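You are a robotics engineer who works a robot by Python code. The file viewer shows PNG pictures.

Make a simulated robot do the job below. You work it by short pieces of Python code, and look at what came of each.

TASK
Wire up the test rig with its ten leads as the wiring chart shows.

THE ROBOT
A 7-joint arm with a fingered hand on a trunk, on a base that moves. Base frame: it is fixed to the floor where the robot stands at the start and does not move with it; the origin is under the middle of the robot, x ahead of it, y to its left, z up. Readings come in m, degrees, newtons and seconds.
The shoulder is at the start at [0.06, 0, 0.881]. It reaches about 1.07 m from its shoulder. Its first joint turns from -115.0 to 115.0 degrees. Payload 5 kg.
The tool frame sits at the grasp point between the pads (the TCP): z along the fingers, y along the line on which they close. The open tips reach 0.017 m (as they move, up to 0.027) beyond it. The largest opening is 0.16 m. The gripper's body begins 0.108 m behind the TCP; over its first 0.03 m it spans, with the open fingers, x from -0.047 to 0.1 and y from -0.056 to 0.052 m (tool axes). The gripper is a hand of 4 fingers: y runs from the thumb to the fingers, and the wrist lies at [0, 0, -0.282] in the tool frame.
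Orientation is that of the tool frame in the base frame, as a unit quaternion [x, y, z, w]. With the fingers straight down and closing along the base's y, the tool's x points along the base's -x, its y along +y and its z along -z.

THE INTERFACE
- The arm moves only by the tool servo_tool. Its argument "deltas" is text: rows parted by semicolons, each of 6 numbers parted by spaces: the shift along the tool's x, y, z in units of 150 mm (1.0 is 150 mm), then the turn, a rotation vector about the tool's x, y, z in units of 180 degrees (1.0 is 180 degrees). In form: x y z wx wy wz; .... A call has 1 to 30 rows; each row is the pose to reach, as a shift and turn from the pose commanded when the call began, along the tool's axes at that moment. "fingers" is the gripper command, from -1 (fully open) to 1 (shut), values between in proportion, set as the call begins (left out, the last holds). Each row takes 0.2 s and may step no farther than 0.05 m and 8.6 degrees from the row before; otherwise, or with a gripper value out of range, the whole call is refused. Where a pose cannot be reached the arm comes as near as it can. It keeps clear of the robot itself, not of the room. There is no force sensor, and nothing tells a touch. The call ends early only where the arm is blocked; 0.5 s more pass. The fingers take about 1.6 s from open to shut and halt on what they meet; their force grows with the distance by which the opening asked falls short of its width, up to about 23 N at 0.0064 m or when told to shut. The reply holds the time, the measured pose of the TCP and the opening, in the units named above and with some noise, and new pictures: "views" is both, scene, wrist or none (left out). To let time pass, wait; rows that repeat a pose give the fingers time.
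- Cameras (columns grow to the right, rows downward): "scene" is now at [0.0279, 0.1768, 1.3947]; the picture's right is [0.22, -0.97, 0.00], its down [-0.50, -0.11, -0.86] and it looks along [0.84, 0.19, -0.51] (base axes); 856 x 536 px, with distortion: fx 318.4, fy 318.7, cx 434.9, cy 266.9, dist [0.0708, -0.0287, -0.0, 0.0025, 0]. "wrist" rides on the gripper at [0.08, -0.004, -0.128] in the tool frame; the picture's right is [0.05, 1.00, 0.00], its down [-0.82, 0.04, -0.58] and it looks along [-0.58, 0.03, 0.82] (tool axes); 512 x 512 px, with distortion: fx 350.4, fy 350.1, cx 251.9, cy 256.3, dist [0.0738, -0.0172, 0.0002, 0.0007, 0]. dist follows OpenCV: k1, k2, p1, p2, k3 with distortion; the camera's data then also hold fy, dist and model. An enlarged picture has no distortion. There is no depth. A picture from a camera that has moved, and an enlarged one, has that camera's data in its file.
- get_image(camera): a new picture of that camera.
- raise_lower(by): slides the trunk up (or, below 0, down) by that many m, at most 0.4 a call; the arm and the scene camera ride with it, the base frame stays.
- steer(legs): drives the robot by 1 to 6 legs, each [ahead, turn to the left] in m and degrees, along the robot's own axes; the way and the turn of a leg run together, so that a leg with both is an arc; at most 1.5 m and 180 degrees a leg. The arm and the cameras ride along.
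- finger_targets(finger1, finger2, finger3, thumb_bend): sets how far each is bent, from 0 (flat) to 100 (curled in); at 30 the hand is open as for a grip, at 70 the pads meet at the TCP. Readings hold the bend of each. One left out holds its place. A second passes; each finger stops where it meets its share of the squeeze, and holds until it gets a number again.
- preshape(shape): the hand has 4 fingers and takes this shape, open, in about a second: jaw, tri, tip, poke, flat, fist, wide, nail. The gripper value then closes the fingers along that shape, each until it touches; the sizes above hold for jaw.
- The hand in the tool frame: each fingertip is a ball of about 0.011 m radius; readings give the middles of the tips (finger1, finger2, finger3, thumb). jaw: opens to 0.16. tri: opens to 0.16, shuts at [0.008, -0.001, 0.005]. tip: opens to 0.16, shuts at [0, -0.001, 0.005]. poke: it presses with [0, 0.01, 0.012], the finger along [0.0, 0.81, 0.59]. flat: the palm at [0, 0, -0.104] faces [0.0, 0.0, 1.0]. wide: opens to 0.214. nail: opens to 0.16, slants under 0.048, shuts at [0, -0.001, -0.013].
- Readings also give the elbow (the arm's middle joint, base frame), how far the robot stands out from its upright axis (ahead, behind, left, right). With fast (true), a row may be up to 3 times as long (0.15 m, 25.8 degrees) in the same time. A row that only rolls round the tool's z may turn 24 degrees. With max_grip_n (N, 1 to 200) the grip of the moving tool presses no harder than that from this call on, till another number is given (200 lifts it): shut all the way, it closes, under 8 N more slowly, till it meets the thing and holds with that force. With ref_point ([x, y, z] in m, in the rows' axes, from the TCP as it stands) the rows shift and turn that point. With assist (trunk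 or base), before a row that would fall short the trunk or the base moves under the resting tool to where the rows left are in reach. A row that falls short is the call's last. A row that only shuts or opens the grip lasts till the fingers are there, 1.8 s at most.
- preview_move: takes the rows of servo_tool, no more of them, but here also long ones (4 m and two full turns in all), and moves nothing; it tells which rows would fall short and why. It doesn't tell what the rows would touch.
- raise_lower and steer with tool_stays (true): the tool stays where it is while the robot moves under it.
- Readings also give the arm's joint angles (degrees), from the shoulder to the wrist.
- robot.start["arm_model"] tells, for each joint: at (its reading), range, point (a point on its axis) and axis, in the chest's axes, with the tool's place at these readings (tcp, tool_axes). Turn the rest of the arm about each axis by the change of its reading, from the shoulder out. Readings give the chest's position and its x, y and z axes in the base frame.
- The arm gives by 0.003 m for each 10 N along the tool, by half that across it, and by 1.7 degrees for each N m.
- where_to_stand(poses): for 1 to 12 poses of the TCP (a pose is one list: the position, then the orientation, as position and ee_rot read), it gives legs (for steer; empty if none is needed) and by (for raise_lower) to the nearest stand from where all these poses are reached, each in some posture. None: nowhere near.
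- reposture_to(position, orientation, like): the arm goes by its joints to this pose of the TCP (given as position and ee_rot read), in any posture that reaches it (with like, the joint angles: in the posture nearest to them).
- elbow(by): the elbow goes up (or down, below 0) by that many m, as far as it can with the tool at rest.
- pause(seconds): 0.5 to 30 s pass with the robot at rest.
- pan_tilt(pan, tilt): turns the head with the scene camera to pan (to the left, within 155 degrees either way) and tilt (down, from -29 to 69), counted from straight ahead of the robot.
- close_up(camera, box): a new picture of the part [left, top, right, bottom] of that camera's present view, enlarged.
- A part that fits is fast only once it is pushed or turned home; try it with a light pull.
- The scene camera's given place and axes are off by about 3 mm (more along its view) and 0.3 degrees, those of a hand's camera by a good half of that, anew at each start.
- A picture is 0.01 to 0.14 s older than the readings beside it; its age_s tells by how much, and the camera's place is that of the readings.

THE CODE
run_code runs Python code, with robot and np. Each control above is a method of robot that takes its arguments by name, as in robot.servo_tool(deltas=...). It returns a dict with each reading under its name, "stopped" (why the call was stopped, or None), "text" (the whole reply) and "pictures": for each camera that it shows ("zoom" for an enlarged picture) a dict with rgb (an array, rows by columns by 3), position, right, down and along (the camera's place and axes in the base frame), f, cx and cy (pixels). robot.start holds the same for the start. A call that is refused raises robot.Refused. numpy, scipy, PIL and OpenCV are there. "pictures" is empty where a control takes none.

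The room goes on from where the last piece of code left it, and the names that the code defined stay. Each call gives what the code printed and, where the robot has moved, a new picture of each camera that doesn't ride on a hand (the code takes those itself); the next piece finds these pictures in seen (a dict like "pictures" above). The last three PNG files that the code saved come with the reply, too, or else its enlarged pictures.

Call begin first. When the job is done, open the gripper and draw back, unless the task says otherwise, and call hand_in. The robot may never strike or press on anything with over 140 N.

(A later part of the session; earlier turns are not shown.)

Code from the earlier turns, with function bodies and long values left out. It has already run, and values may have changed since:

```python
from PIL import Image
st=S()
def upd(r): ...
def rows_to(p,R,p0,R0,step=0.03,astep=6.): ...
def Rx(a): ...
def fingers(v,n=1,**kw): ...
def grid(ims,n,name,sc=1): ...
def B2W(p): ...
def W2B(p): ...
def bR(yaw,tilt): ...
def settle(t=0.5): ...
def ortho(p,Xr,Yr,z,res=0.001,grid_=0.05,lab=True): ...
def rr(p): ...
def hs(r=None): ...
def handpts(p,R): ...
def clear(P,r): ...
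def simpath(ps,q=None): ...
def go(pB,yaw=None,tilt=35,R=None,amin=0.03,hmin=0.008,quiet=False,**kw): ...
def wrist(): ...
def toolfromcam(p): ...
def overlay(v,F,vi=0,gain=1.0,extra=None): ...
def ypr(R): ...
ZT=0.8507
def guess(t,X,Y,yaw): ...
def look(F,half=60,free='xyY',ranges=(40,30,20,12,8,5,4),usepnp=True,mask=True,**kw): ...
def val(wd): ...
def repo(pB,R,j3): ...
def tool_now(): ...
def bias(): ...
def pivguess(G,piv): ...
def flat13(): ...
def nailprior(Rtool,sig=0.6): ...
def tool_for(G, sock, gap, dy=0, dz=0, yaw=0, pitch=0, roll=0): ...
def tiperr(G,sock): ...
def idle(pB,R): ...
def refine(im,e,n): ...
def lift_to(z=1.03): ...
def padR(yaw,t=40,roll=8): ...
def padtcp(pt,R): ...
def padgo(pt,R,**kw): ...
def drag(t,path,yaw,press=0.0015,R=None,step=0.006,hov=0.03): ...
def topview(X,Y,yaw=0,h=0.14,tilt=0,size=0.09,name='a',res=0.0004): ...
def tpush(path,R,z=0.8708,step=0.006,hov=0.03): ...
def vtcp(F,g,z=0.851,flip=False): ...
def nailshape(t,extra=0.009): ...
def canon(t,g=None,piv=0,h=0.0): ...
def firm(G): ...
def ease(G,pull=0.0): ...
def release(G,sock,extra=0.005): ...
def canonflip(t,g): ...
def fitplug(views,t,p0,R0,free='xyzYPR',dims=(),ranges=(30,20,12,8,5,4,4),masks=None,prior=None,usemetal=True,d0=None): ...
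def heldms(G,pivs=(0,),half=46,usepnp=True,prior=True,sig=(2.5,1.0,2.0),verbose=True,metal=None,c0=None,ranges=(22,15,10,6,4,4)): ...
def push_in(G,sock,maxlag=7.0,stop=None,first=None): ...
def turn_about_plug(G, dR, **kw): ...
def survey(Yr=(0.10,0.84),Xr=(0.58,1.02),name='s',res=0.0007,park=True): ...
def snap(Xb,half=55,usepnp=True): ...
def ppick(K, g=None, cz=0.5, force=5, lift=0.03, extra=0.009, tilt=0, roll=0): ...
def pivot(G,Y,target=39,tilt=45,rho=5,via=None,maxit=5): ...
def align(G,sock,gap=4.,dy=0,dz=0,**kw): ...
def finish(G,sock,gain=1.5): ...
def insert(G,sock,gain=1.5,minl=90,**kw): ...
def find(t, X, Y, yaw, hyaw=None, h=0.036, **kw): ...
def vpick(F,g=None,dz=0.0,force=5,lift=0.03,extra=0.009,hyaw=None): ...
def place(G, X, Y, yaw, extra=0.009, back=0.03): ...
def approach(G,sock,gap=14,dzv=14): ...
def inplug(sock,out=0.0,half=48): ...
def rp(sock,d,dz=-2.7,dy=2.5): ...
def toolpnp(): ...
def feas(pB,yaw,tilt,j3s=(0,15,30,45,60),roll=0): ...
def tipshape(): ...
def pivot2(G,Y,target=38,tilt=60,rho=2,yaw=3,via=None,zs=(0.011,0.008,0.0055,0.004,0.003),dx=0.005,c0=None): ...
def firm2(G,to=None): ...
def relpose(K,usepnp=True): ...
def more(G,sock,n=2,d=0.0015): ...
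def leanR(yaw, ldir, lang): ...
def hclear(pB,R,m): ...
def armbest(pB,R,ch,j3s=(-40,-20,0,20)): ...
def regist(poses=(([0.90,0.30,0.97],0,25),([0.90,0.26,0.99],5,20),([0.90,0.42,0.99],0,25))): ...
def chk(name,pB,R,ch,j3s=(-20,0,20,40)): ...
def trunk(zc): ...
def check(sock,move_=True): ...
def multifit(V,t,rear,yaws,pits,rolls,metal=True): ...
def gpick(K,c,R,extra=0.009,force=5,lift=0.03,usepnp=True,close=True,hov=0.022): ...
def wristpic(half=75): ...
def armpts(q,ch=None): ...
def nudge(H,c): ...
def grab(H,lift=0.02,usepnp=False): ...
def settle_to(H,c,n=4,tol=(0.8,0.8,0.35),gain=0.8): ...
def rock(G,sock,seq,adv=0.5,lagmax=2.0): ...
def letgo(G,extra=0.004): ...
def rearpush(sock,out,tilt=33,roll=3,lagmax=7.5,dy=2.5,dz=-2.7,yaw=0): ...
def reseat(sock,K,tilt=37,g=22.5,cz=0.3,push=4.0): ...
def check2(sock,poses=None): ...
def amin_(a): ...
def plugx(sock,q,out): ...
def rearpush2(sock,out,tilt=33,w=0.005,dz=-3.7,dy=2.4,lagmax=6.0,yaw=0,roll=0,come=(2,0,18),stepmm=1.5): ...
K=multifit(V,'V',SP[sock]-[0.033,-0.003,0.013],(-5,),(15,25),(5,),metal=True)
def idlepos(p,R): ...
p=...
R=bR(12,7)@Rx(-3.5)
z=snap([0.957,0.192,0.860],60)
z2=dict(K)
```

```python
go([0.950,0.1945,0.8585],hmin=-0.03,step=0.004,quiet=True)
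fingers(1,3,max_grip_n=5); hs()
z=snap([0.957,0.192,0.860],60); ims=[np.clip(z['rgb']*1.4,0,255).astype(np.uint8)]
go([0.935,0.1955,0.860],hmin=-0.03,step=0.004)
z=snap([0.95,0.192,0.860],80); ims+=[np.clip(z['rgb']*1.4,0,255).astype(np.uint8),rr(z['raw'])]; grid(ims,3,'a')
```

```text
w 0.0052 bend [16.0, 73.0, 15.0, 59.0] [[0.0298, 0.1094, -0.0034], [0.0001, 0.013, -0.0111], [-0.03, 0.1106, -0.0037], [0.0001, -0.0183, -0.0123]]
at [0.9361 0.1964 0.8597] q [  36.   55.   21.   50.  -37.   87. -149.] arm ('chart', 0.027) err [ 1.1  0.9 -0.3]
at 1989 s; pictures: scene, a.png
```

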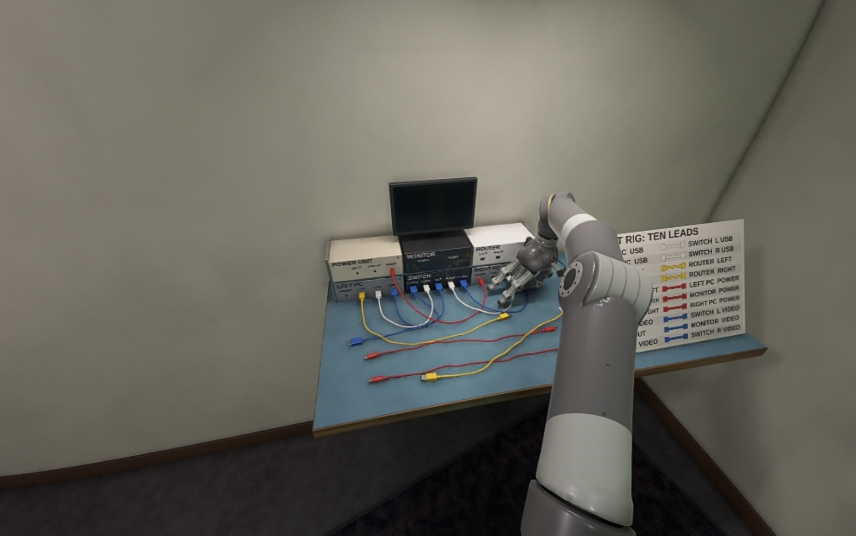

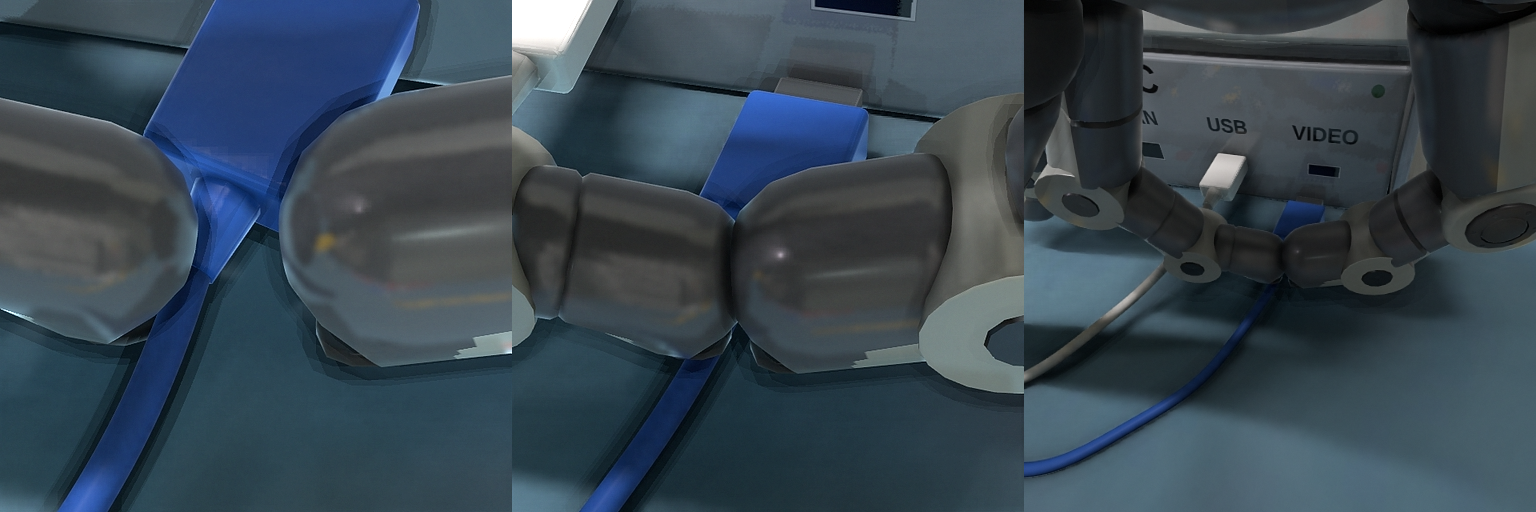

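```python
flat13(); hs()
go([0.915,0.197,0.860],R=bR(10,3)@Rx(-2),hmin=-0.03,step=0.005)
z=snap([0.93,0.195,0.858],80); ims=[np.clip(z['rgb']*1.4,0,255).astype(np.uint8),rr(z['raw'])]; grid(ims,2,'a')
```

```text
w 0.1238 bend [2.0, 75.0, 2.0, 85.0] [[0.0305, 0.123, -0.0129], [-0.0004, 0.0067, -0.0118], [-0.0297, 0.123, -0.0133], [-0.0002, -0.0125, -0.0143]]
at [0.9153 0.1981 0.8589] q [  35.   53.   19.   53.  -38.   88. -146.] arm ('chart', 0.037) err [ 0.3  1.1 -1.1]
at 1997 s; pictures: scene, a.png
```

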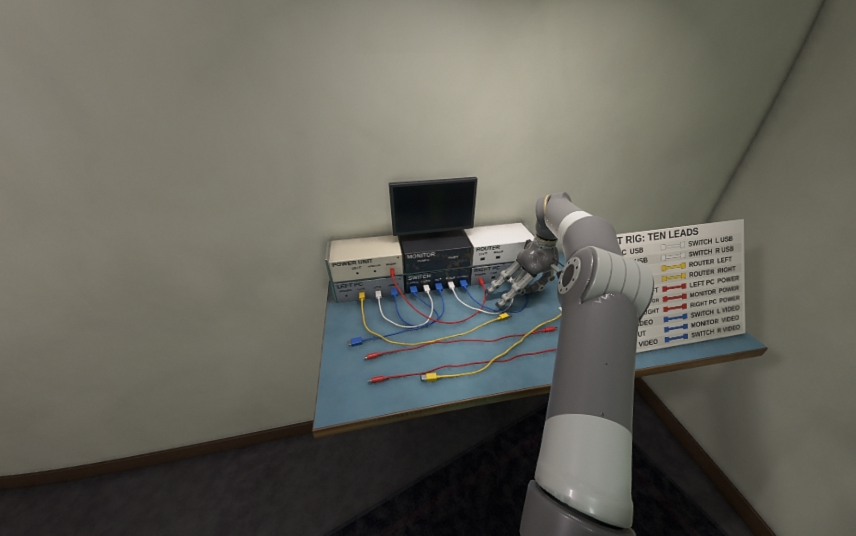

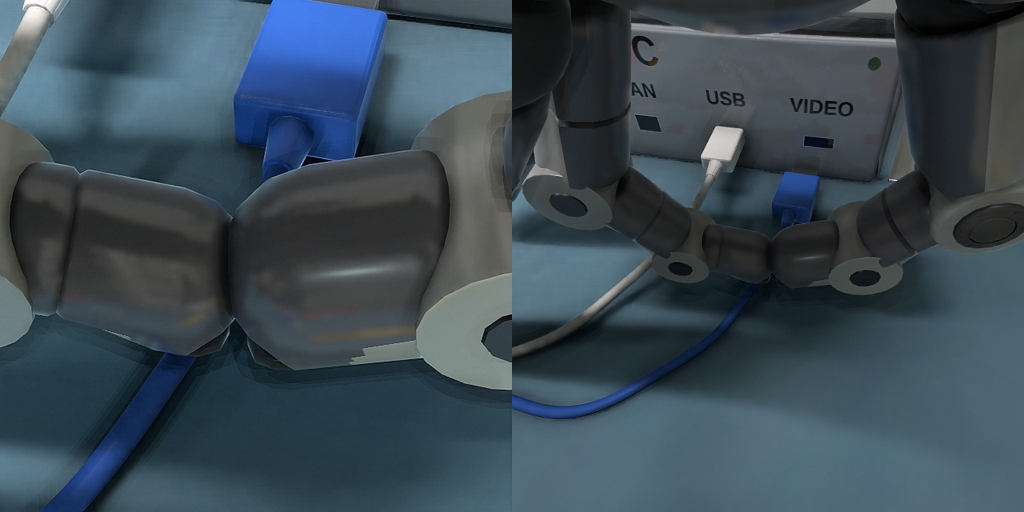

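```python
fingers(val(0.03),2,max_grip_n=200); flat13()
go([0.918,0.197,0.89],hmin=-0.03,step=0.006,quiet=True)
go([0.952,0.193,0.892],R=bR(10,3),hmin=-0.03,step=0.008)
F=look(guess('V',0.975,0.19,0),62,ranges=(50,35,25,15,10,6,4)); grid([overlay(F['view'],F,gain=1.4),rr(F['w'])],2,'a')
```

```text
at [0.9534 0.1934 0.8922] q [  30.   60.   16.   35.  -44.  101. -152.] arm ('rig', 0.053) err [1.4 0.4 0.2]
V front [0.9839 0.1936 0.8562] yaw,pitchup,roll [-2.9 -0.   0. ] med 0.24 inl 239/245
at 2003 s; pictures: scene, a.png
```

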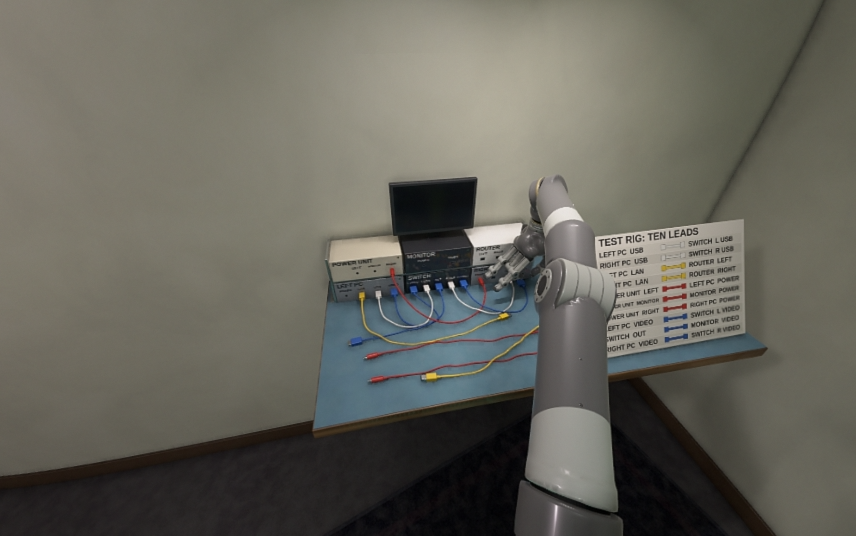

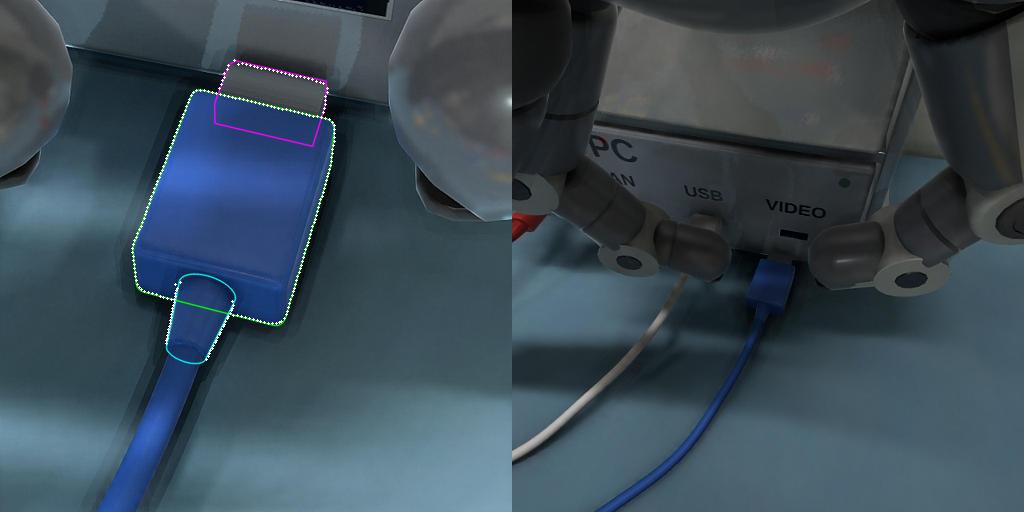

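```python
go([0.93,0.195,0.93],R=bR(12,8),hmin=-0.01,step=0.01)
upd(robot.preshape(shape='tip')); st.shape='tip'; fingers(1,3,max_grip_n=10); flat13(); hs()
R=bR(12,12); f_=np.array(st.r['fingertips']); mid=(f_[1]+f_[3])/2
pc=np.array([0.9645,0.1946,0.8617+0.0108])-W2B(R@mid); print(pc,idlepos(pc,R)); print(clear(*handpts(B2W(pc),R)))
q,e,a,h=simpath(rows_to(B2W(pc),R,st.cp,st.cR,0.01,3)); print(q.round(0),a,h)
```

```text
at [0.9303 0.1961 0.93  ] q [  36.   49.   20.   50.  -38.   91. -150.] arm ('chart', 0.068) err [0.3 1.1 0. ]
w 0.1205 bend [7.0, 71.0, 0.0, 69.0] [[0.0303, 0.1163, -0.0084], [0.0004, 0.0074, 0.0079], [-0.0299, 0.127, -0.0169], [-0.0002, -0.0148, 0.0043]]
[0.9626 0.198  0.8785] [array([0.9077, 0.3052, 0.8804]), array([0.9623, 0.2055, 0.8707]), array([0.9614, 0.3276, 0.9012]), array([0.9667, 0.1837, 0.8743])]
{'table': 0.012, 'rig': 0.004, 'mon': 0.109, 'chart': 0.082, 'wall': 0.121}
[  36.   53.   22.   51.  -34.   81. -146.] ('chart', 0.047) ('rig', 0.004)
at 2017 s; pictures: scene
```

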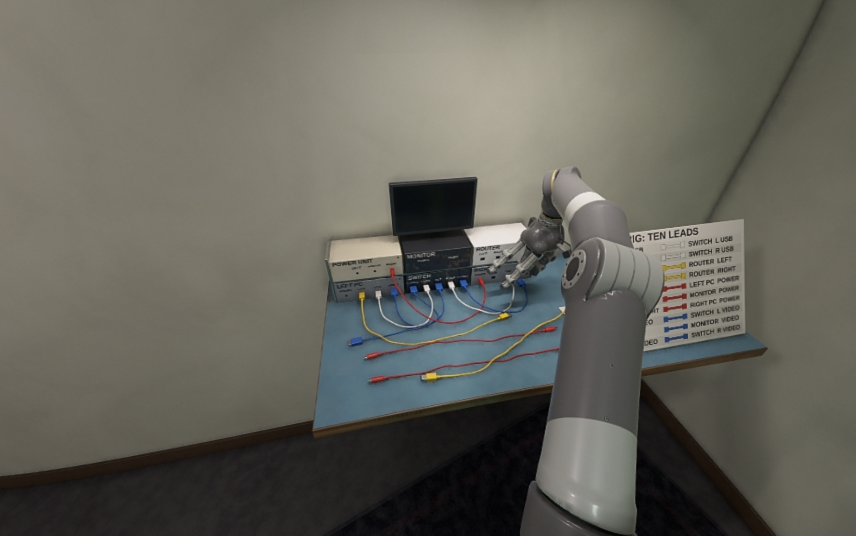

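```python
R=bR(10,14); f_=np.array(st.r['fingertips'])
pc=np.array([0.967,0.1945,0.8617+0.011])-W2B(R@f_[1]); print(pc,idlepos(pc,R),clear(*handpts(B2W(pc),R)))
go(pc+[-0.003,0,0.02],R=R,hmin=-0.002,step=0.01); go(pc+[0,0,0.006],hmin=-0.003,step=0.005,quiet=True); b=bias(); print(b*1000)
go(pc-b*0.7-[0,0,0.0008],hmin=-0.003,step=0.002); z=snap([0.968,0.194,0.86],80); ims=[np.clip(z['rgb']*1.4,0,255).astype(np.uint8)]; hs()
go(pc-b*0.7+[-0.02,0.001,-0.0008],hmin=-0.003,step=0.004); z=snap([0.948,0.194,0.86],80); ims+=[np.clip(z['rgb']*1.4,0,255).astype(np.uint8),rr(z['raw'])]; grid(ims,3,'a')
```

```text
[0.9668 0.1869 0.8805] [array([0.9156, 0.296 , 0.8813]), array([0.967 , 0.1945, 0.8727]), array([0.9693, 0.3163, 0.9041]), array([0.9706, 0.1726, 0.8763])] {'table': 0.014, 'rig': 0.006, 'mon': 0.11, 'chart': 0.077, 'wall': 0.122}
at [0.9642 0.1869 0.9008] q [  37.   52.   22.   50.  -33.   81. -145.] arm ('chart', 0.045) err [ 0.4 -0.1  0.3]
[ 0.5096 -1.1157 -0.4642]
at [0.9681 0.1872 0.8806] q [  37.   54.   22.   51.  -33.   78. -144.] arm ('chart', 0.035) err [ 1.7 -0.6  0.6]
w 0.1305 bend [0.0, 71.0, 0.0, 69.0] [[0.0305, 0.125, -0.0154], [0.0001, 0.0058, 0.0055], [-0.0299, 0.127, -0.0169], [-0.0002, -0.0148, 0.0043]]
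at [0.9491 0.1879 0.8804] q [  39.   50.   23.   58.  -31.   74. -142.] arm ('chart', 0.03) err [ 2.7 -0.9  0.4]
at 2024 s; pictures: scene, a.png
```

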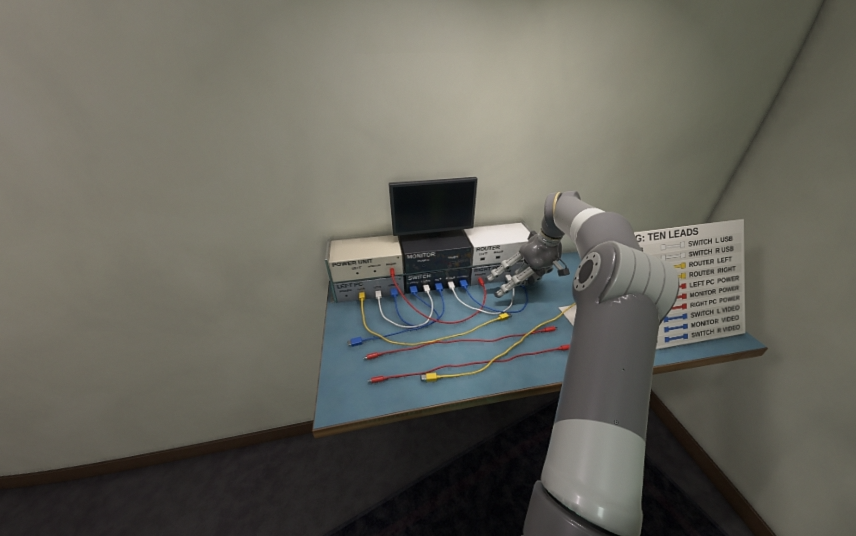

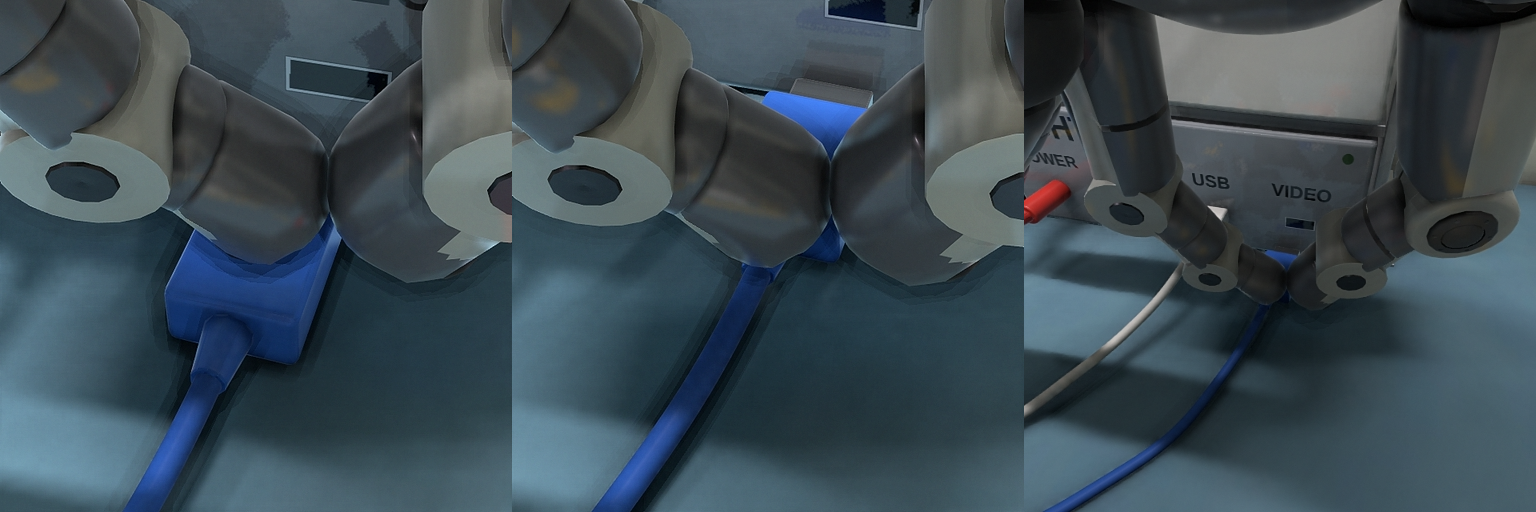

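```python
go(W2B(st.cp)+[0,0,0.005],hmin=-0.003,quiet=True); settle(1.0); hs(); f_=np.array(st.r['fingertips'])
pc=np.array([0.967,0.1945,0.8617+0.0105])-W2B(R@f_[1]); print(pc,clear(*handpts(B2W(pc),R)))
go(pc+[0,0,0.006],hmin=-0.003,step=0.005,quiet=True); b=bias(); print(b*1000)
go(pc-b*0.7-[0,0,0.0015],hmin=-0.003,step=0.002); z=snap([0.968,0.194,0.86],80); ims=[np.clip(z['rgb']*1.4,0,255).astype(np.uint8)]; hs(); print(bias()*1000)
go(pc-b*0.7+[-0.012,0.001,-0.0015],hmin=-0.003,step=0.003); z=snap([0.956,0.194,0.86],80); ims+=[np.clip(z['rgb']*1.4,0,255).astype(np.uint8),rr(z['raw'])]; grid(ims,3,'a'); hs(); print(bias()*1000)
```

```text
w 0.1305 bend [0.0, 71.0, 0.0, 69.0] [[0.0305, 0.125, -0.0154], [0.0, 0.0068, 0.0063], [-0.0299, 0.127, -0.0169], [-0.0002, -0.0148, 0.0043]]
[0.9667 0.1875 0.8783] {'table': 0.012, 'rig': 0.005, 'mon': 0.11, 'chart': 0.077, 'wall': 0.123}
[-0.5933 -0.8783  0.3234]
at [0.9678 0.1885 0.8796] q [  37.   54.   22.   51.  -32.   78. -143.] arm ('chart', 0.036) err [0.7 0.4 3. ]
w 0.1305 bend [0.0, 71.0, 0.0, 69.0] [[0.0305, 0.125, -0.0154], [0.0002, 0.0064, 0.006], [-0.0299, 0.127, -0.0169], [-0.0002, -0.0148, 0.0043]]
[0.2314 0.6502 2.6766]
at [0.9559 0.1889 0.8788] q [  38.   51.   22.   56.  -31.   75. -142.] arm ('chart', 0.032) err [ 0.8 -0.3  2.2]
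w 0.1306 bend [0.0, 72.0, 0.0, 69.0] [[0.0305, 0.125, -0.0154], [0.0002, 0.0064, 0.006], [-0.0299, 0.127, -0.0169], [-0.0002, -0.0148, 0.0043]]
[ 0.9282 -1.2381  1.5222]
at 2032 s; pictures: scene, a.png
```

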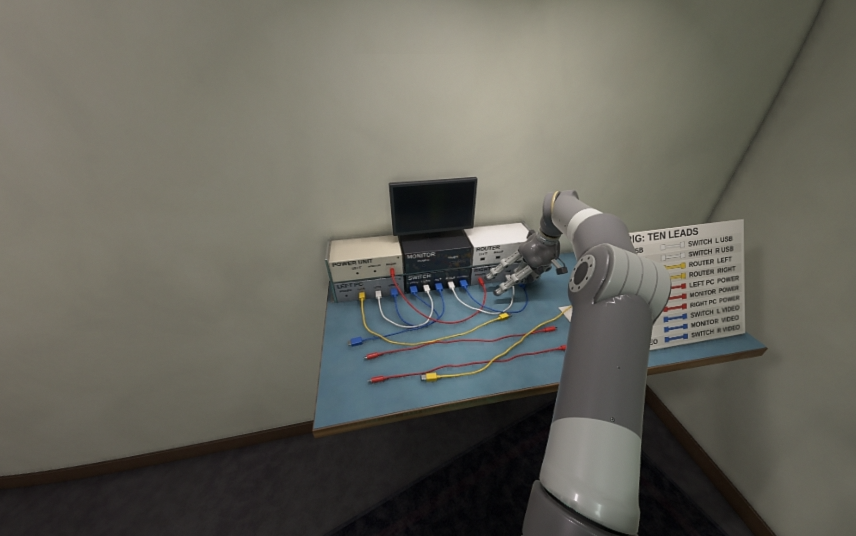

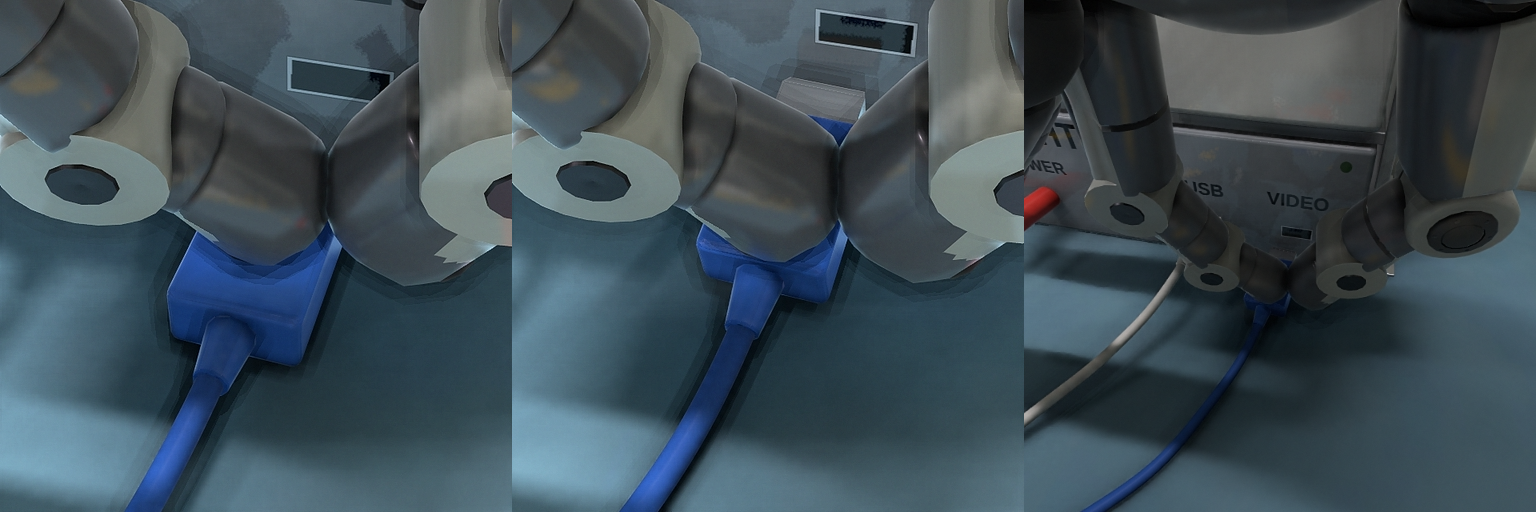

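```python
go(W2B(st.cp)+[0,0,0.012],hmin=-0.003,step=0.004,quiet=True); go([0.93,0.195,0.93],R=bR(12,8),hmin=-0.003,step=0.01,quiet=True)
nailshape('V',0.012); flat13(); hs()
go([0.952,0.193,0.892],R=bR(14,7),hmin=-0.03,step=0.008)
F=look(F,62,ranges=(50,35,25,15,10,6,4)); grid([overlay(F['view'],F,gain=1.4),rr(F['w'])],2,'a')
for yw,tl,ro in ((18,12,-3),(15,12,-3),(15,14,-2)):
    R=bR(yw,tl)@Rx(ro); p=np.array([0.962,0.196,0.858]); print(idlepos(p,R),clear(*handpts(B2W(p),R)))
    q,e,a,h=simpath(rows_to(B2W(p),R,st.cp,st.cR,0.01,3)); print(q.round(0),a,h)
```

```text
w 0.1432 bend [0.0, 67.0, 1.0, 52.0] [[0.0301, 0.1263, -0.0158], [0.0003, 0.0261, -0.0117], [-0.0295, 0.1265, -0.0161], [0.0002, -0.0289, -0.0138]]
at [0.9526 0.1927 0.8909] q [  33.   56.   19.   43.  -39.   92. -152.] arm ('chart', 0.055) err [ 0.6 -0.3 -1.1]
V front [0.9835 0.1925 0.8562] yaw,pitchup,roll [-5.1 -0.   0. ] med 0.26 inl 237/243
[array([0.8909, 0.3046, 0.8736]), array([0.9513, 0.2193, 0.8707]), array([0.9462, 0.3228, 0.8863]), array([0.9685, 0.167 , 0.87  ])] {'table': -0.01, 'rig': -0.004, 'mon': 0.126, 'chart': 0.087, 'wall': 0.116}
[  37.   57.   23.   46.  -34.   86. -156.] ('chart', 0.022) ('table', -0.01)
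[array([0.8966, 0.3082, 0.8736]), array([0.9525, 0.2198, 0.8707]), array([0.9528, 0.3235, 0.8863]), array([0.967 , 0.1667, 0.87  ])] {'table': -0.01, 'rig': -0.002, 'mon': 0.123, 'chart': 0.086, 'wall': 0.118}
[  37.   57.   23.   47.  -34.   84. -152.] ('chart', 0.023) ('table', -0.01)
[array([0.8965, 0.3086, 0.8703]), array([0.9521, 0.2199, 0.8702]), array([0.9523, 0.3237, 0.885 ]), array([0.9664, 0.1668, 0.8704])] {'table': -0.01, 'rig': 0.004, 'mon': 0.125, 'chart': 0.08, 'wall': 0.123}
[  38.   55.   24.   52.  -32.   79. -150.] ('chart', 0.021) ('table', -0.01)
at 2041 s; pictures: scene, a.png
```

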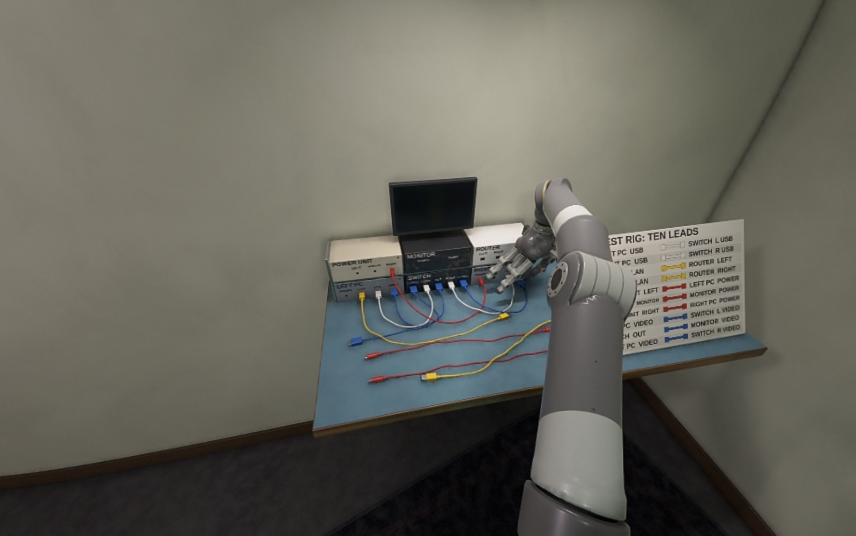

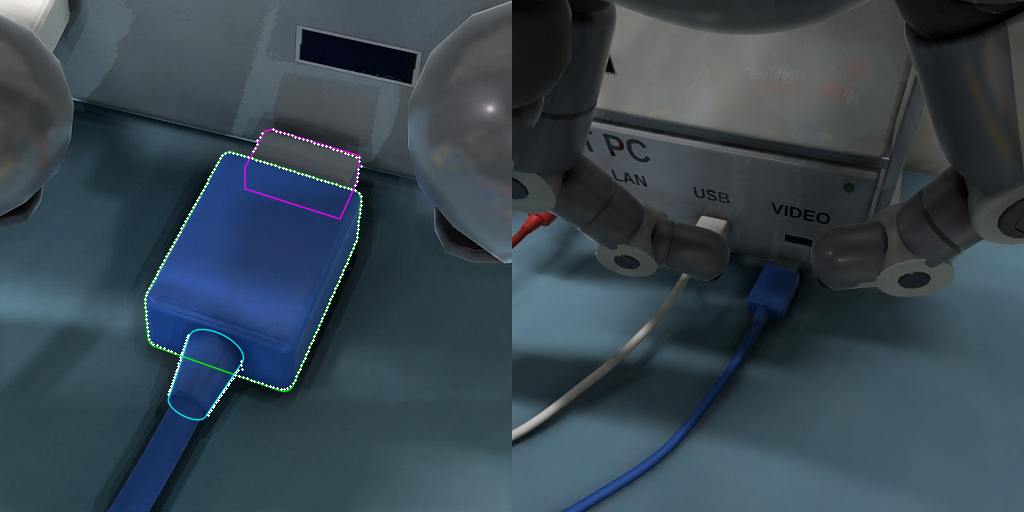

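```python
go([0.90,0.215,0.95],R=bR(5,0),hmin=-0.01,step=0.012); settle(); w=wrist()
im=ortho(w,(0.78,1.0),(0.12,0.40),ZT+0.003,0.0004,0.02); Image.fromarray(im).save('a.png')
```

```text
at [0.9013 0.2158 0.9494] q [  31.   47.   15.   50.  -42.  101. -146.] arm ('chart', 0.083) err [ 1.3  0.8 -0.6]
at 2044 s; pictures: scene, a.png
```

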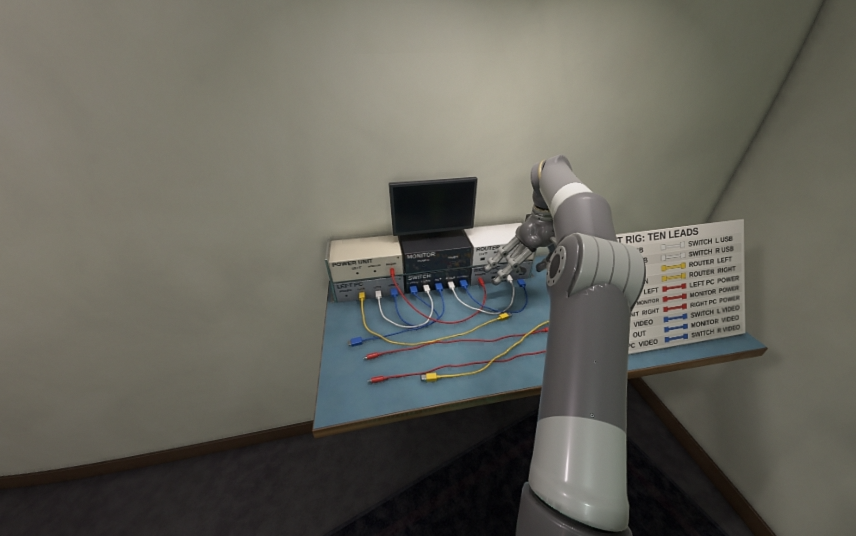

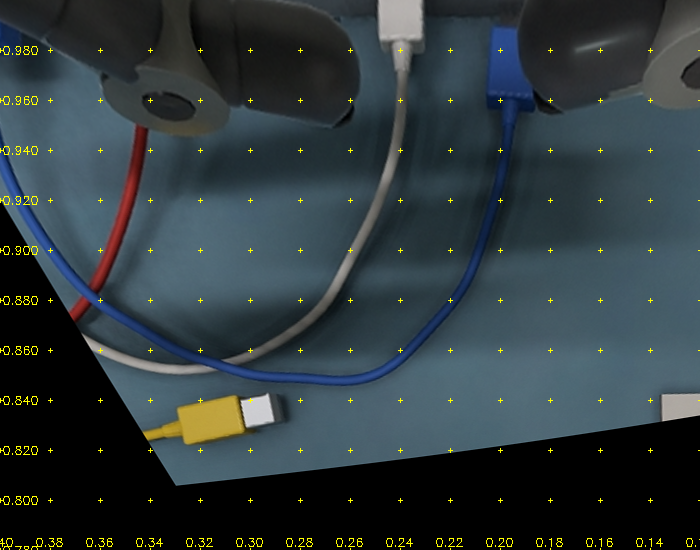

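```python
fingers(val(0.018),max_grip_n=200); flat13()
R=bR(6,-2); p=np.array([0.910,0.2055+0.0015,0.8515])
for pp in (p,[0.86,0.20,0.862],[0.83,0.205,0.862]):
    q,e,a,h=simpath(rows_to(B2W(pp),R,st.cp,st.cR,0.01,3)); print(q.round(0),a,h)
go(p+[0,0,0.015],R=R,hmin=-0.03,step=0.012); b=bias()*0.7; go(p-b,hmin=-0.03,step=0.004); print(bias()*1000)
fingers(1,3,max_grip_n=5); hs()
z=snap(p,70,usepnp=False); ims=[np.clip(z['rgb']*1.4,0,255).astype(np.uint8)]
go(p+[0,0,0.014],hmin=-0.03,step=0.005,quiet=True); fingers(1,2,max_grip_n=200); flat13(); hs()
go(p+[-0.03,-0.003,0.014],hmin=-0.03,step=0.006)
z=snap(W2B(st.cp),70,usepnp=False); ims+=[np.clip(z['rgb']*1.4,0,255).astype(np.uint8),rr(z['raw'])]; grid(ims,3,'a')
```

```text
[  31.   54.   15.   51.  -41.   93. -143.] ('rig', 0.047) ('table', -0.015)
[  35.   45.   16.   66.  -38.   86. -141.] ('chart', 0.032) ('table', -0.005)
[  37.   40.   17.   74.  -36.   82. -139.] ('chart', 0.02) ('table', -0.005)
at [0.9103 0.2066 0.8663] q [  31.   54.   14.   50.  -41.   95. -144.] arm ('rig', 0.051) err [ 0.3 -0.4 -0.2]
at [0.9103 0.2083 0.8517] q [  31.   54.   15.   51.  -40.   92. -142.] arm ('rig', 0.045) err [ 0.3  0.6 -0.1]
[0.3821 0.0804 0.4228]
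w 0.0001 bend [5.0, 75.0, 3.0, 83.0] [[0.0303, 0.1204, -0.0112], [0.0005, 0.007, -0.0099], [-0.0295, 0.1229, -0.0124], [0.0, -0.0111, -0.0128]]
w 0.126 bend [0.0, 75.0, 0.0, 84.0] [[0.03, 0.1268, -0.017], [0.0, 0.0072, -0.01], [-0.03, 0.1271, -0.0172], [-0.0004, -0.0114, -0.0115]]
at [0.8805 0.2035 0.865 ] q [  34.   48.   17.   60.  -40.   89. -140.] arm ('chart', 0.048) err [ 0.5 -0.5 -0.5]
at 2062 s; pictures: scene, a.png
```

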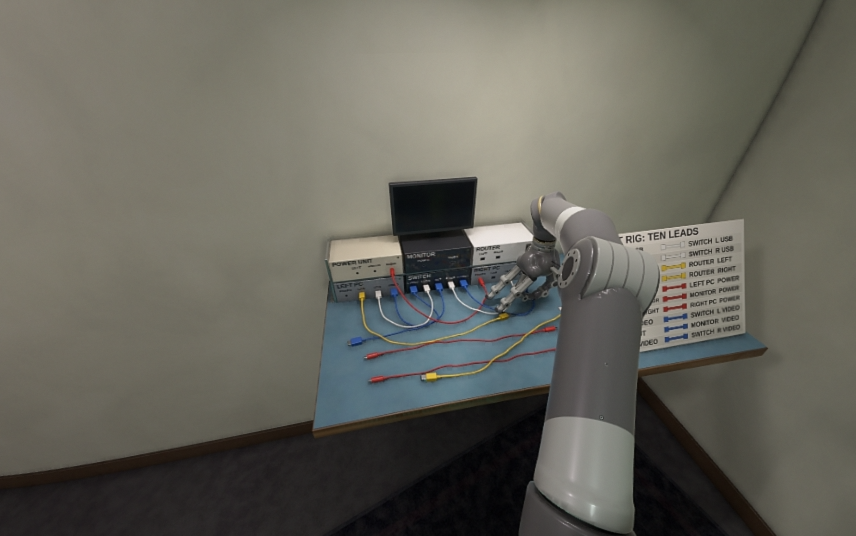

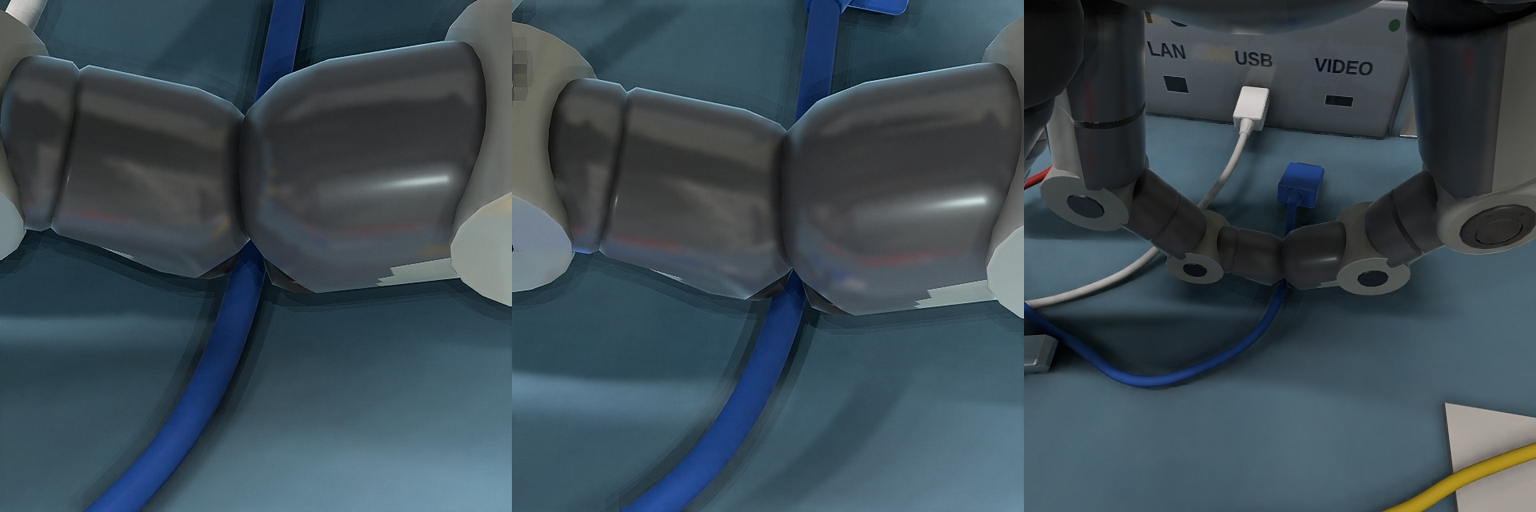

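```python
go([0.852,0.202,0.863],hmin=-0.03,step=0.006); go([0.852,0.202,0.8535],hmin=-0.03,step=0.004,quiet=True)
fingers(val(0.022),2,max_grip_n=200); flat13(); go([0.852,0.202,0.89],hmin=-0.03,step=0.008,quiet=True)
nailshape('V',0.012)
F=find('V',0.912,0.196,0,hyaw=3); grid([overlay(F['view'],F,gain=1.4),rr(F['w'])],2,'a')
```

```text
at [0.853  0.2022 0.8634] q [  37.   44.   18.   68.  -38.   84. -139.] arm ('chart', 0.027) err [1.  0.2 0.4]
V front [0.9262 0.1963 0.8562] yaw,pitchup,roll [25.7 -0.   0. ] med 1.28 inl 18/51
at 2072 s; pictures: scene, a.png
```

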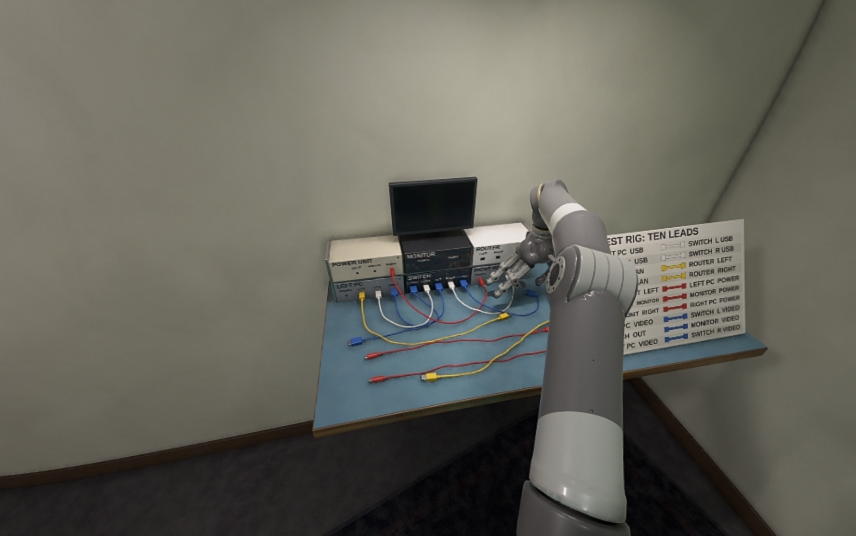

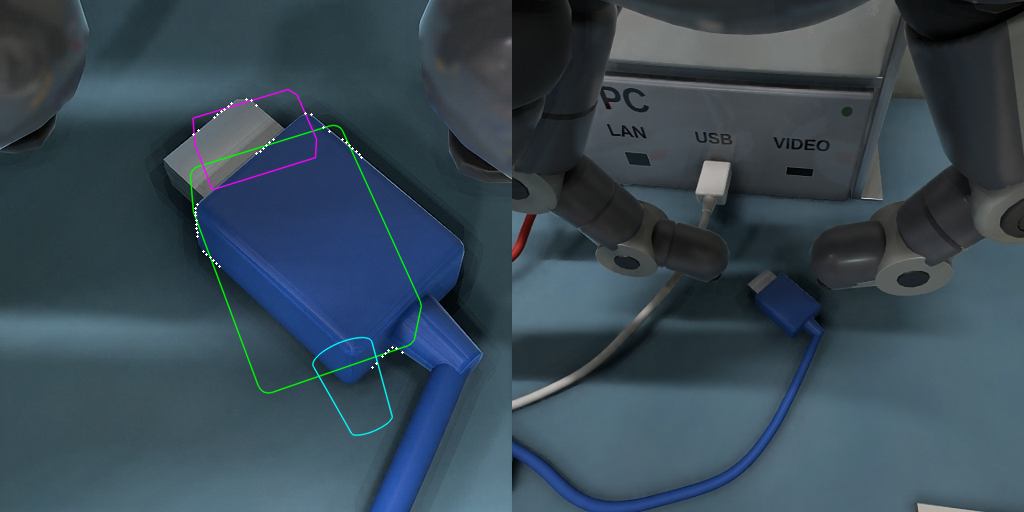

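```python
F=look(guess('V',0.923,0.199,52),62,ranges=(50,35,25,15,10,6,4)); grid([overlay(F['view'],F,gain=1.4),rr(F['w'])],2,'a')
pc=W2B(F['p']-F['R'][:,0]*0.0215); print(pc)
for yw in (30,35,40,45,50):
    q,e,a,h=simpath(rows_to(B2W(pc),bR(yw,0),st.cp,st.cR,0.01,3)); print(yw,q.round(0),round(e,4),a,h,idlepos(pc,bR(yw,0))[0::2])
print([j['range'] for j in robot.start['arm_model']['joints']] if 'joints' in robot.start['arm_model'] else robot.start['arm_model'].keys())
```

```text
V front [0.9243 0.1978 0.8562] yaw,pitchup,roll [50.7 -0.   0. ] med 0.27 inl 272/272
[0.9107 0.1812 0.8562]
30 [  35.   55.   20.   49.  -44.   93. -167.] 0.0 ('chart', 0.038) ('table', -0.011) [array([0.8217, 0.2748, 0.871 ]), array([0.8742, 0.3051, 0.8708])]
35 [  35.   55.   21.   49.  -45.   93. -172.] 0.0002 ('chart', 0.037) ('table', -0.011) [array([0.8139, 0.2667, 0.871 ]), array([0.8635, 0.3015, 0.8708])]
40 [  40.   57.   34.   49.  -58.   96. -172.] 0.0084 ('chart', 0.031) ('table', -0.011) [array([0.8068, 0.258 , 0.871 ]), array([0.8532, 0.2969, 0.8708])]
45 [  46.   61.   50.   49.  -73.  100. -172.] 0.0198 ('chart', 0.022) ('table', -0.011) [array([0.8005, 0.2486, 0.871 ]), array([0.8433, 0.2915, 0.8708])]
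50 [  48.   65.   61.   49.  -85.  105. -172.] 0.0405 ('chart', 0.014) ('table', -0.011) [array([0.795 , 0.2387, 0.871 ]), array([0.834 , 0.2852, 0.8708])]
dict_keys(['at', 'range', 'point', 'axis', 'slides', 'tcp', 'tool_axes'])
at 2072 s; pictures: scene, a.png
```

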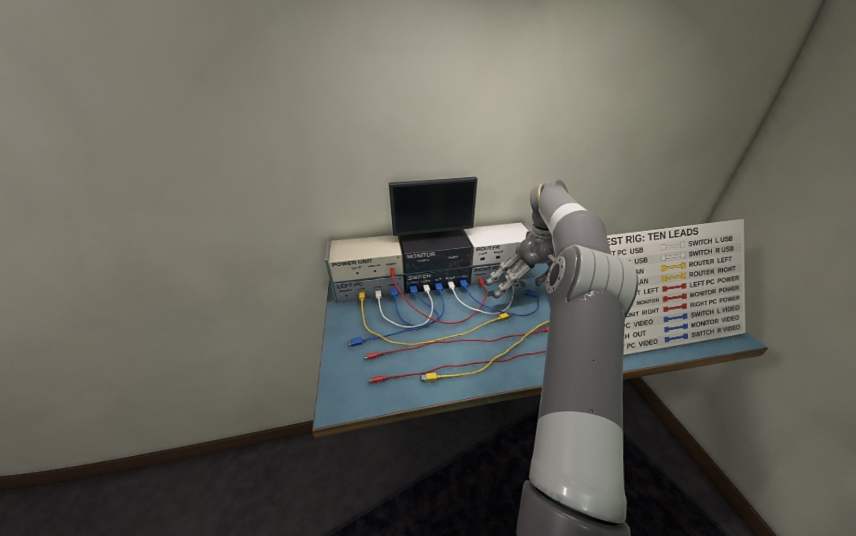

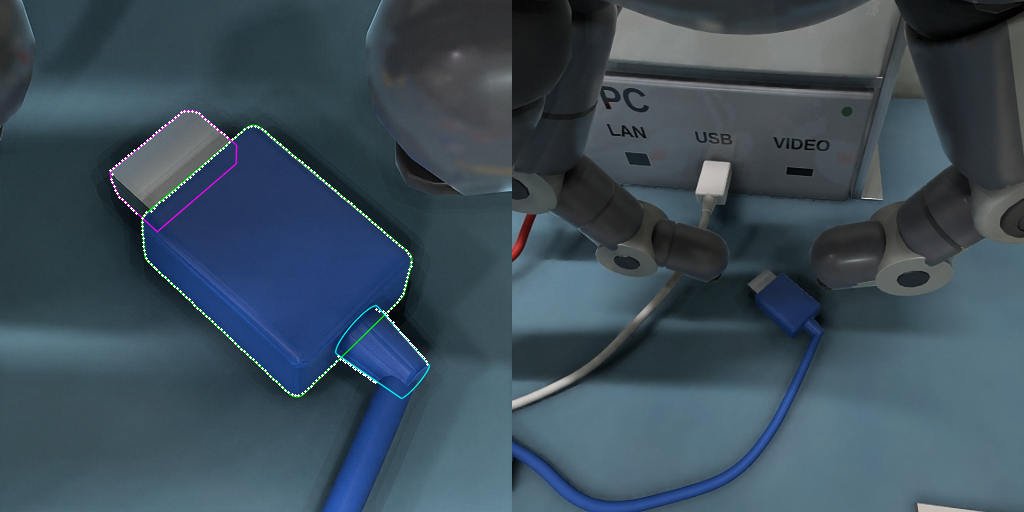

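```python
G=vpick(F,g=17,hyaw=32,lift=0.012); ims=[overlay(G['view'],G,gain=1.3)]
grid(ims+[rr(G['w'])],2,'a')
```

```text
bias [-0.1968  0.1887 -0.8354] at grasp off by [ 0.2046  0.4312 -0.6363]
w 0.0126 bend [12.0, 73.0, 14.0, 56.0] [[0.03, 0.1127, -0.0048], [-0.0002, 0.0152, -0.0115], [-0.0298, 0.1102, -0.0036], [0.0001, -0.0207, -0.0142]]
ypr [31.9 -1.  -1.2] inl 208/214 c [-20.1   3.2  -0.4] piv 0.9 side -0.0 roll 1.2 off [ 0.3  0.4 -0.3] pnp 0
at 2080 s; pictures: scene, a.png
```

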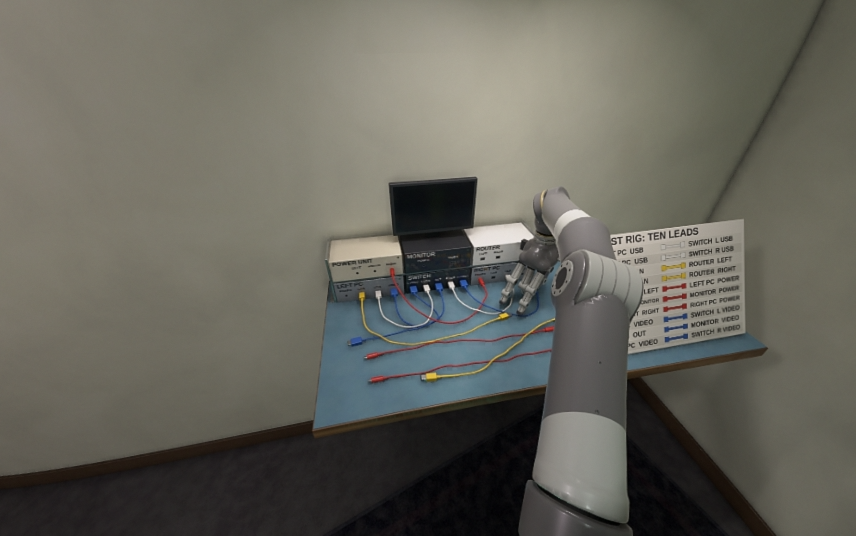

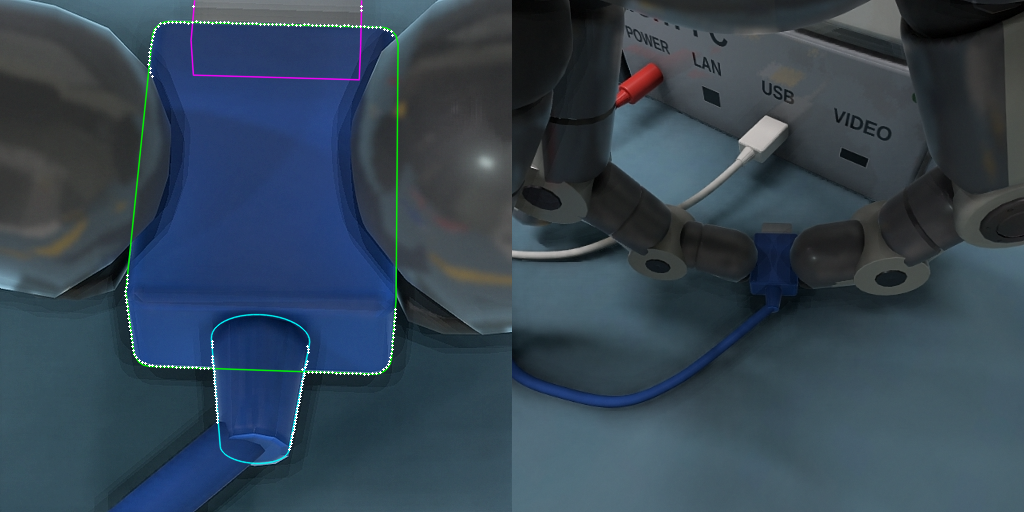

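```python
flat13()
go([0.897,0.188,0.868],4,0,hmin=-0.03,step=0.008); b=bias()*0.7
go(np.array([0.897,0.188,0.8557])-b,hmin=-0.03,step=0.004,quiet=True)
fingers(val(0.026),2,max_grip_n=200); flat13()
H=heldms(G,half=54,prior=False,sig=(1.5,1.5,1.5),usepnp=False)
H=settle_to(H,(-22.0,2.3,-0.4)); grid([overlay(H['view'],H,gain=1.3),rr(H['w'])],2,'a')
```

```text
at [0.8969 0.1898 0.8679] q [  34.   51.   16.   55.  -39.   90. -141.] arm ('chart', 0.044) err [-0.1  1.8 -0.1]
ypr [ 4.1 -0.7  0.2] inl 308/343 c [-19.9   3.3  -1.6] piv 0.7 side -0.1 roll -0.2 off [ 0.8 -0.  -0.1] pnp 0
ypr [ 4.1 -0.8  0.2] inl 299/337 c [-22.    2.4  -0.8] piv 0.8 side -0.2 roll -0.2 off [ 0.7  0.6 -1.1] pnp 0
ypr [ 4.1 -0.8  0.3] inl 298/337 c [-22.    2.4  -0.9] piv 0.8 side -0.2 roll -0.2 off [ 0.6  0.7 -1.4] pnp 0
ypr [ 4.1 -0.8  0.2] inl 297/335 c [-22.    2.4   0. ] piv 0.8 side -0.2 roll -0.2 off [-0.8  0.  -0.9] pnp 0
ypr [ 4.2 -0.7  0.2] inl 297/336 c [-21.9   2.3  -1.1] piv 0.8 side -0.2 roll -0.2 off [-0.7 -0.2 -1.1] pnp 0
at 2093 s; pictures: scene, a.png
```

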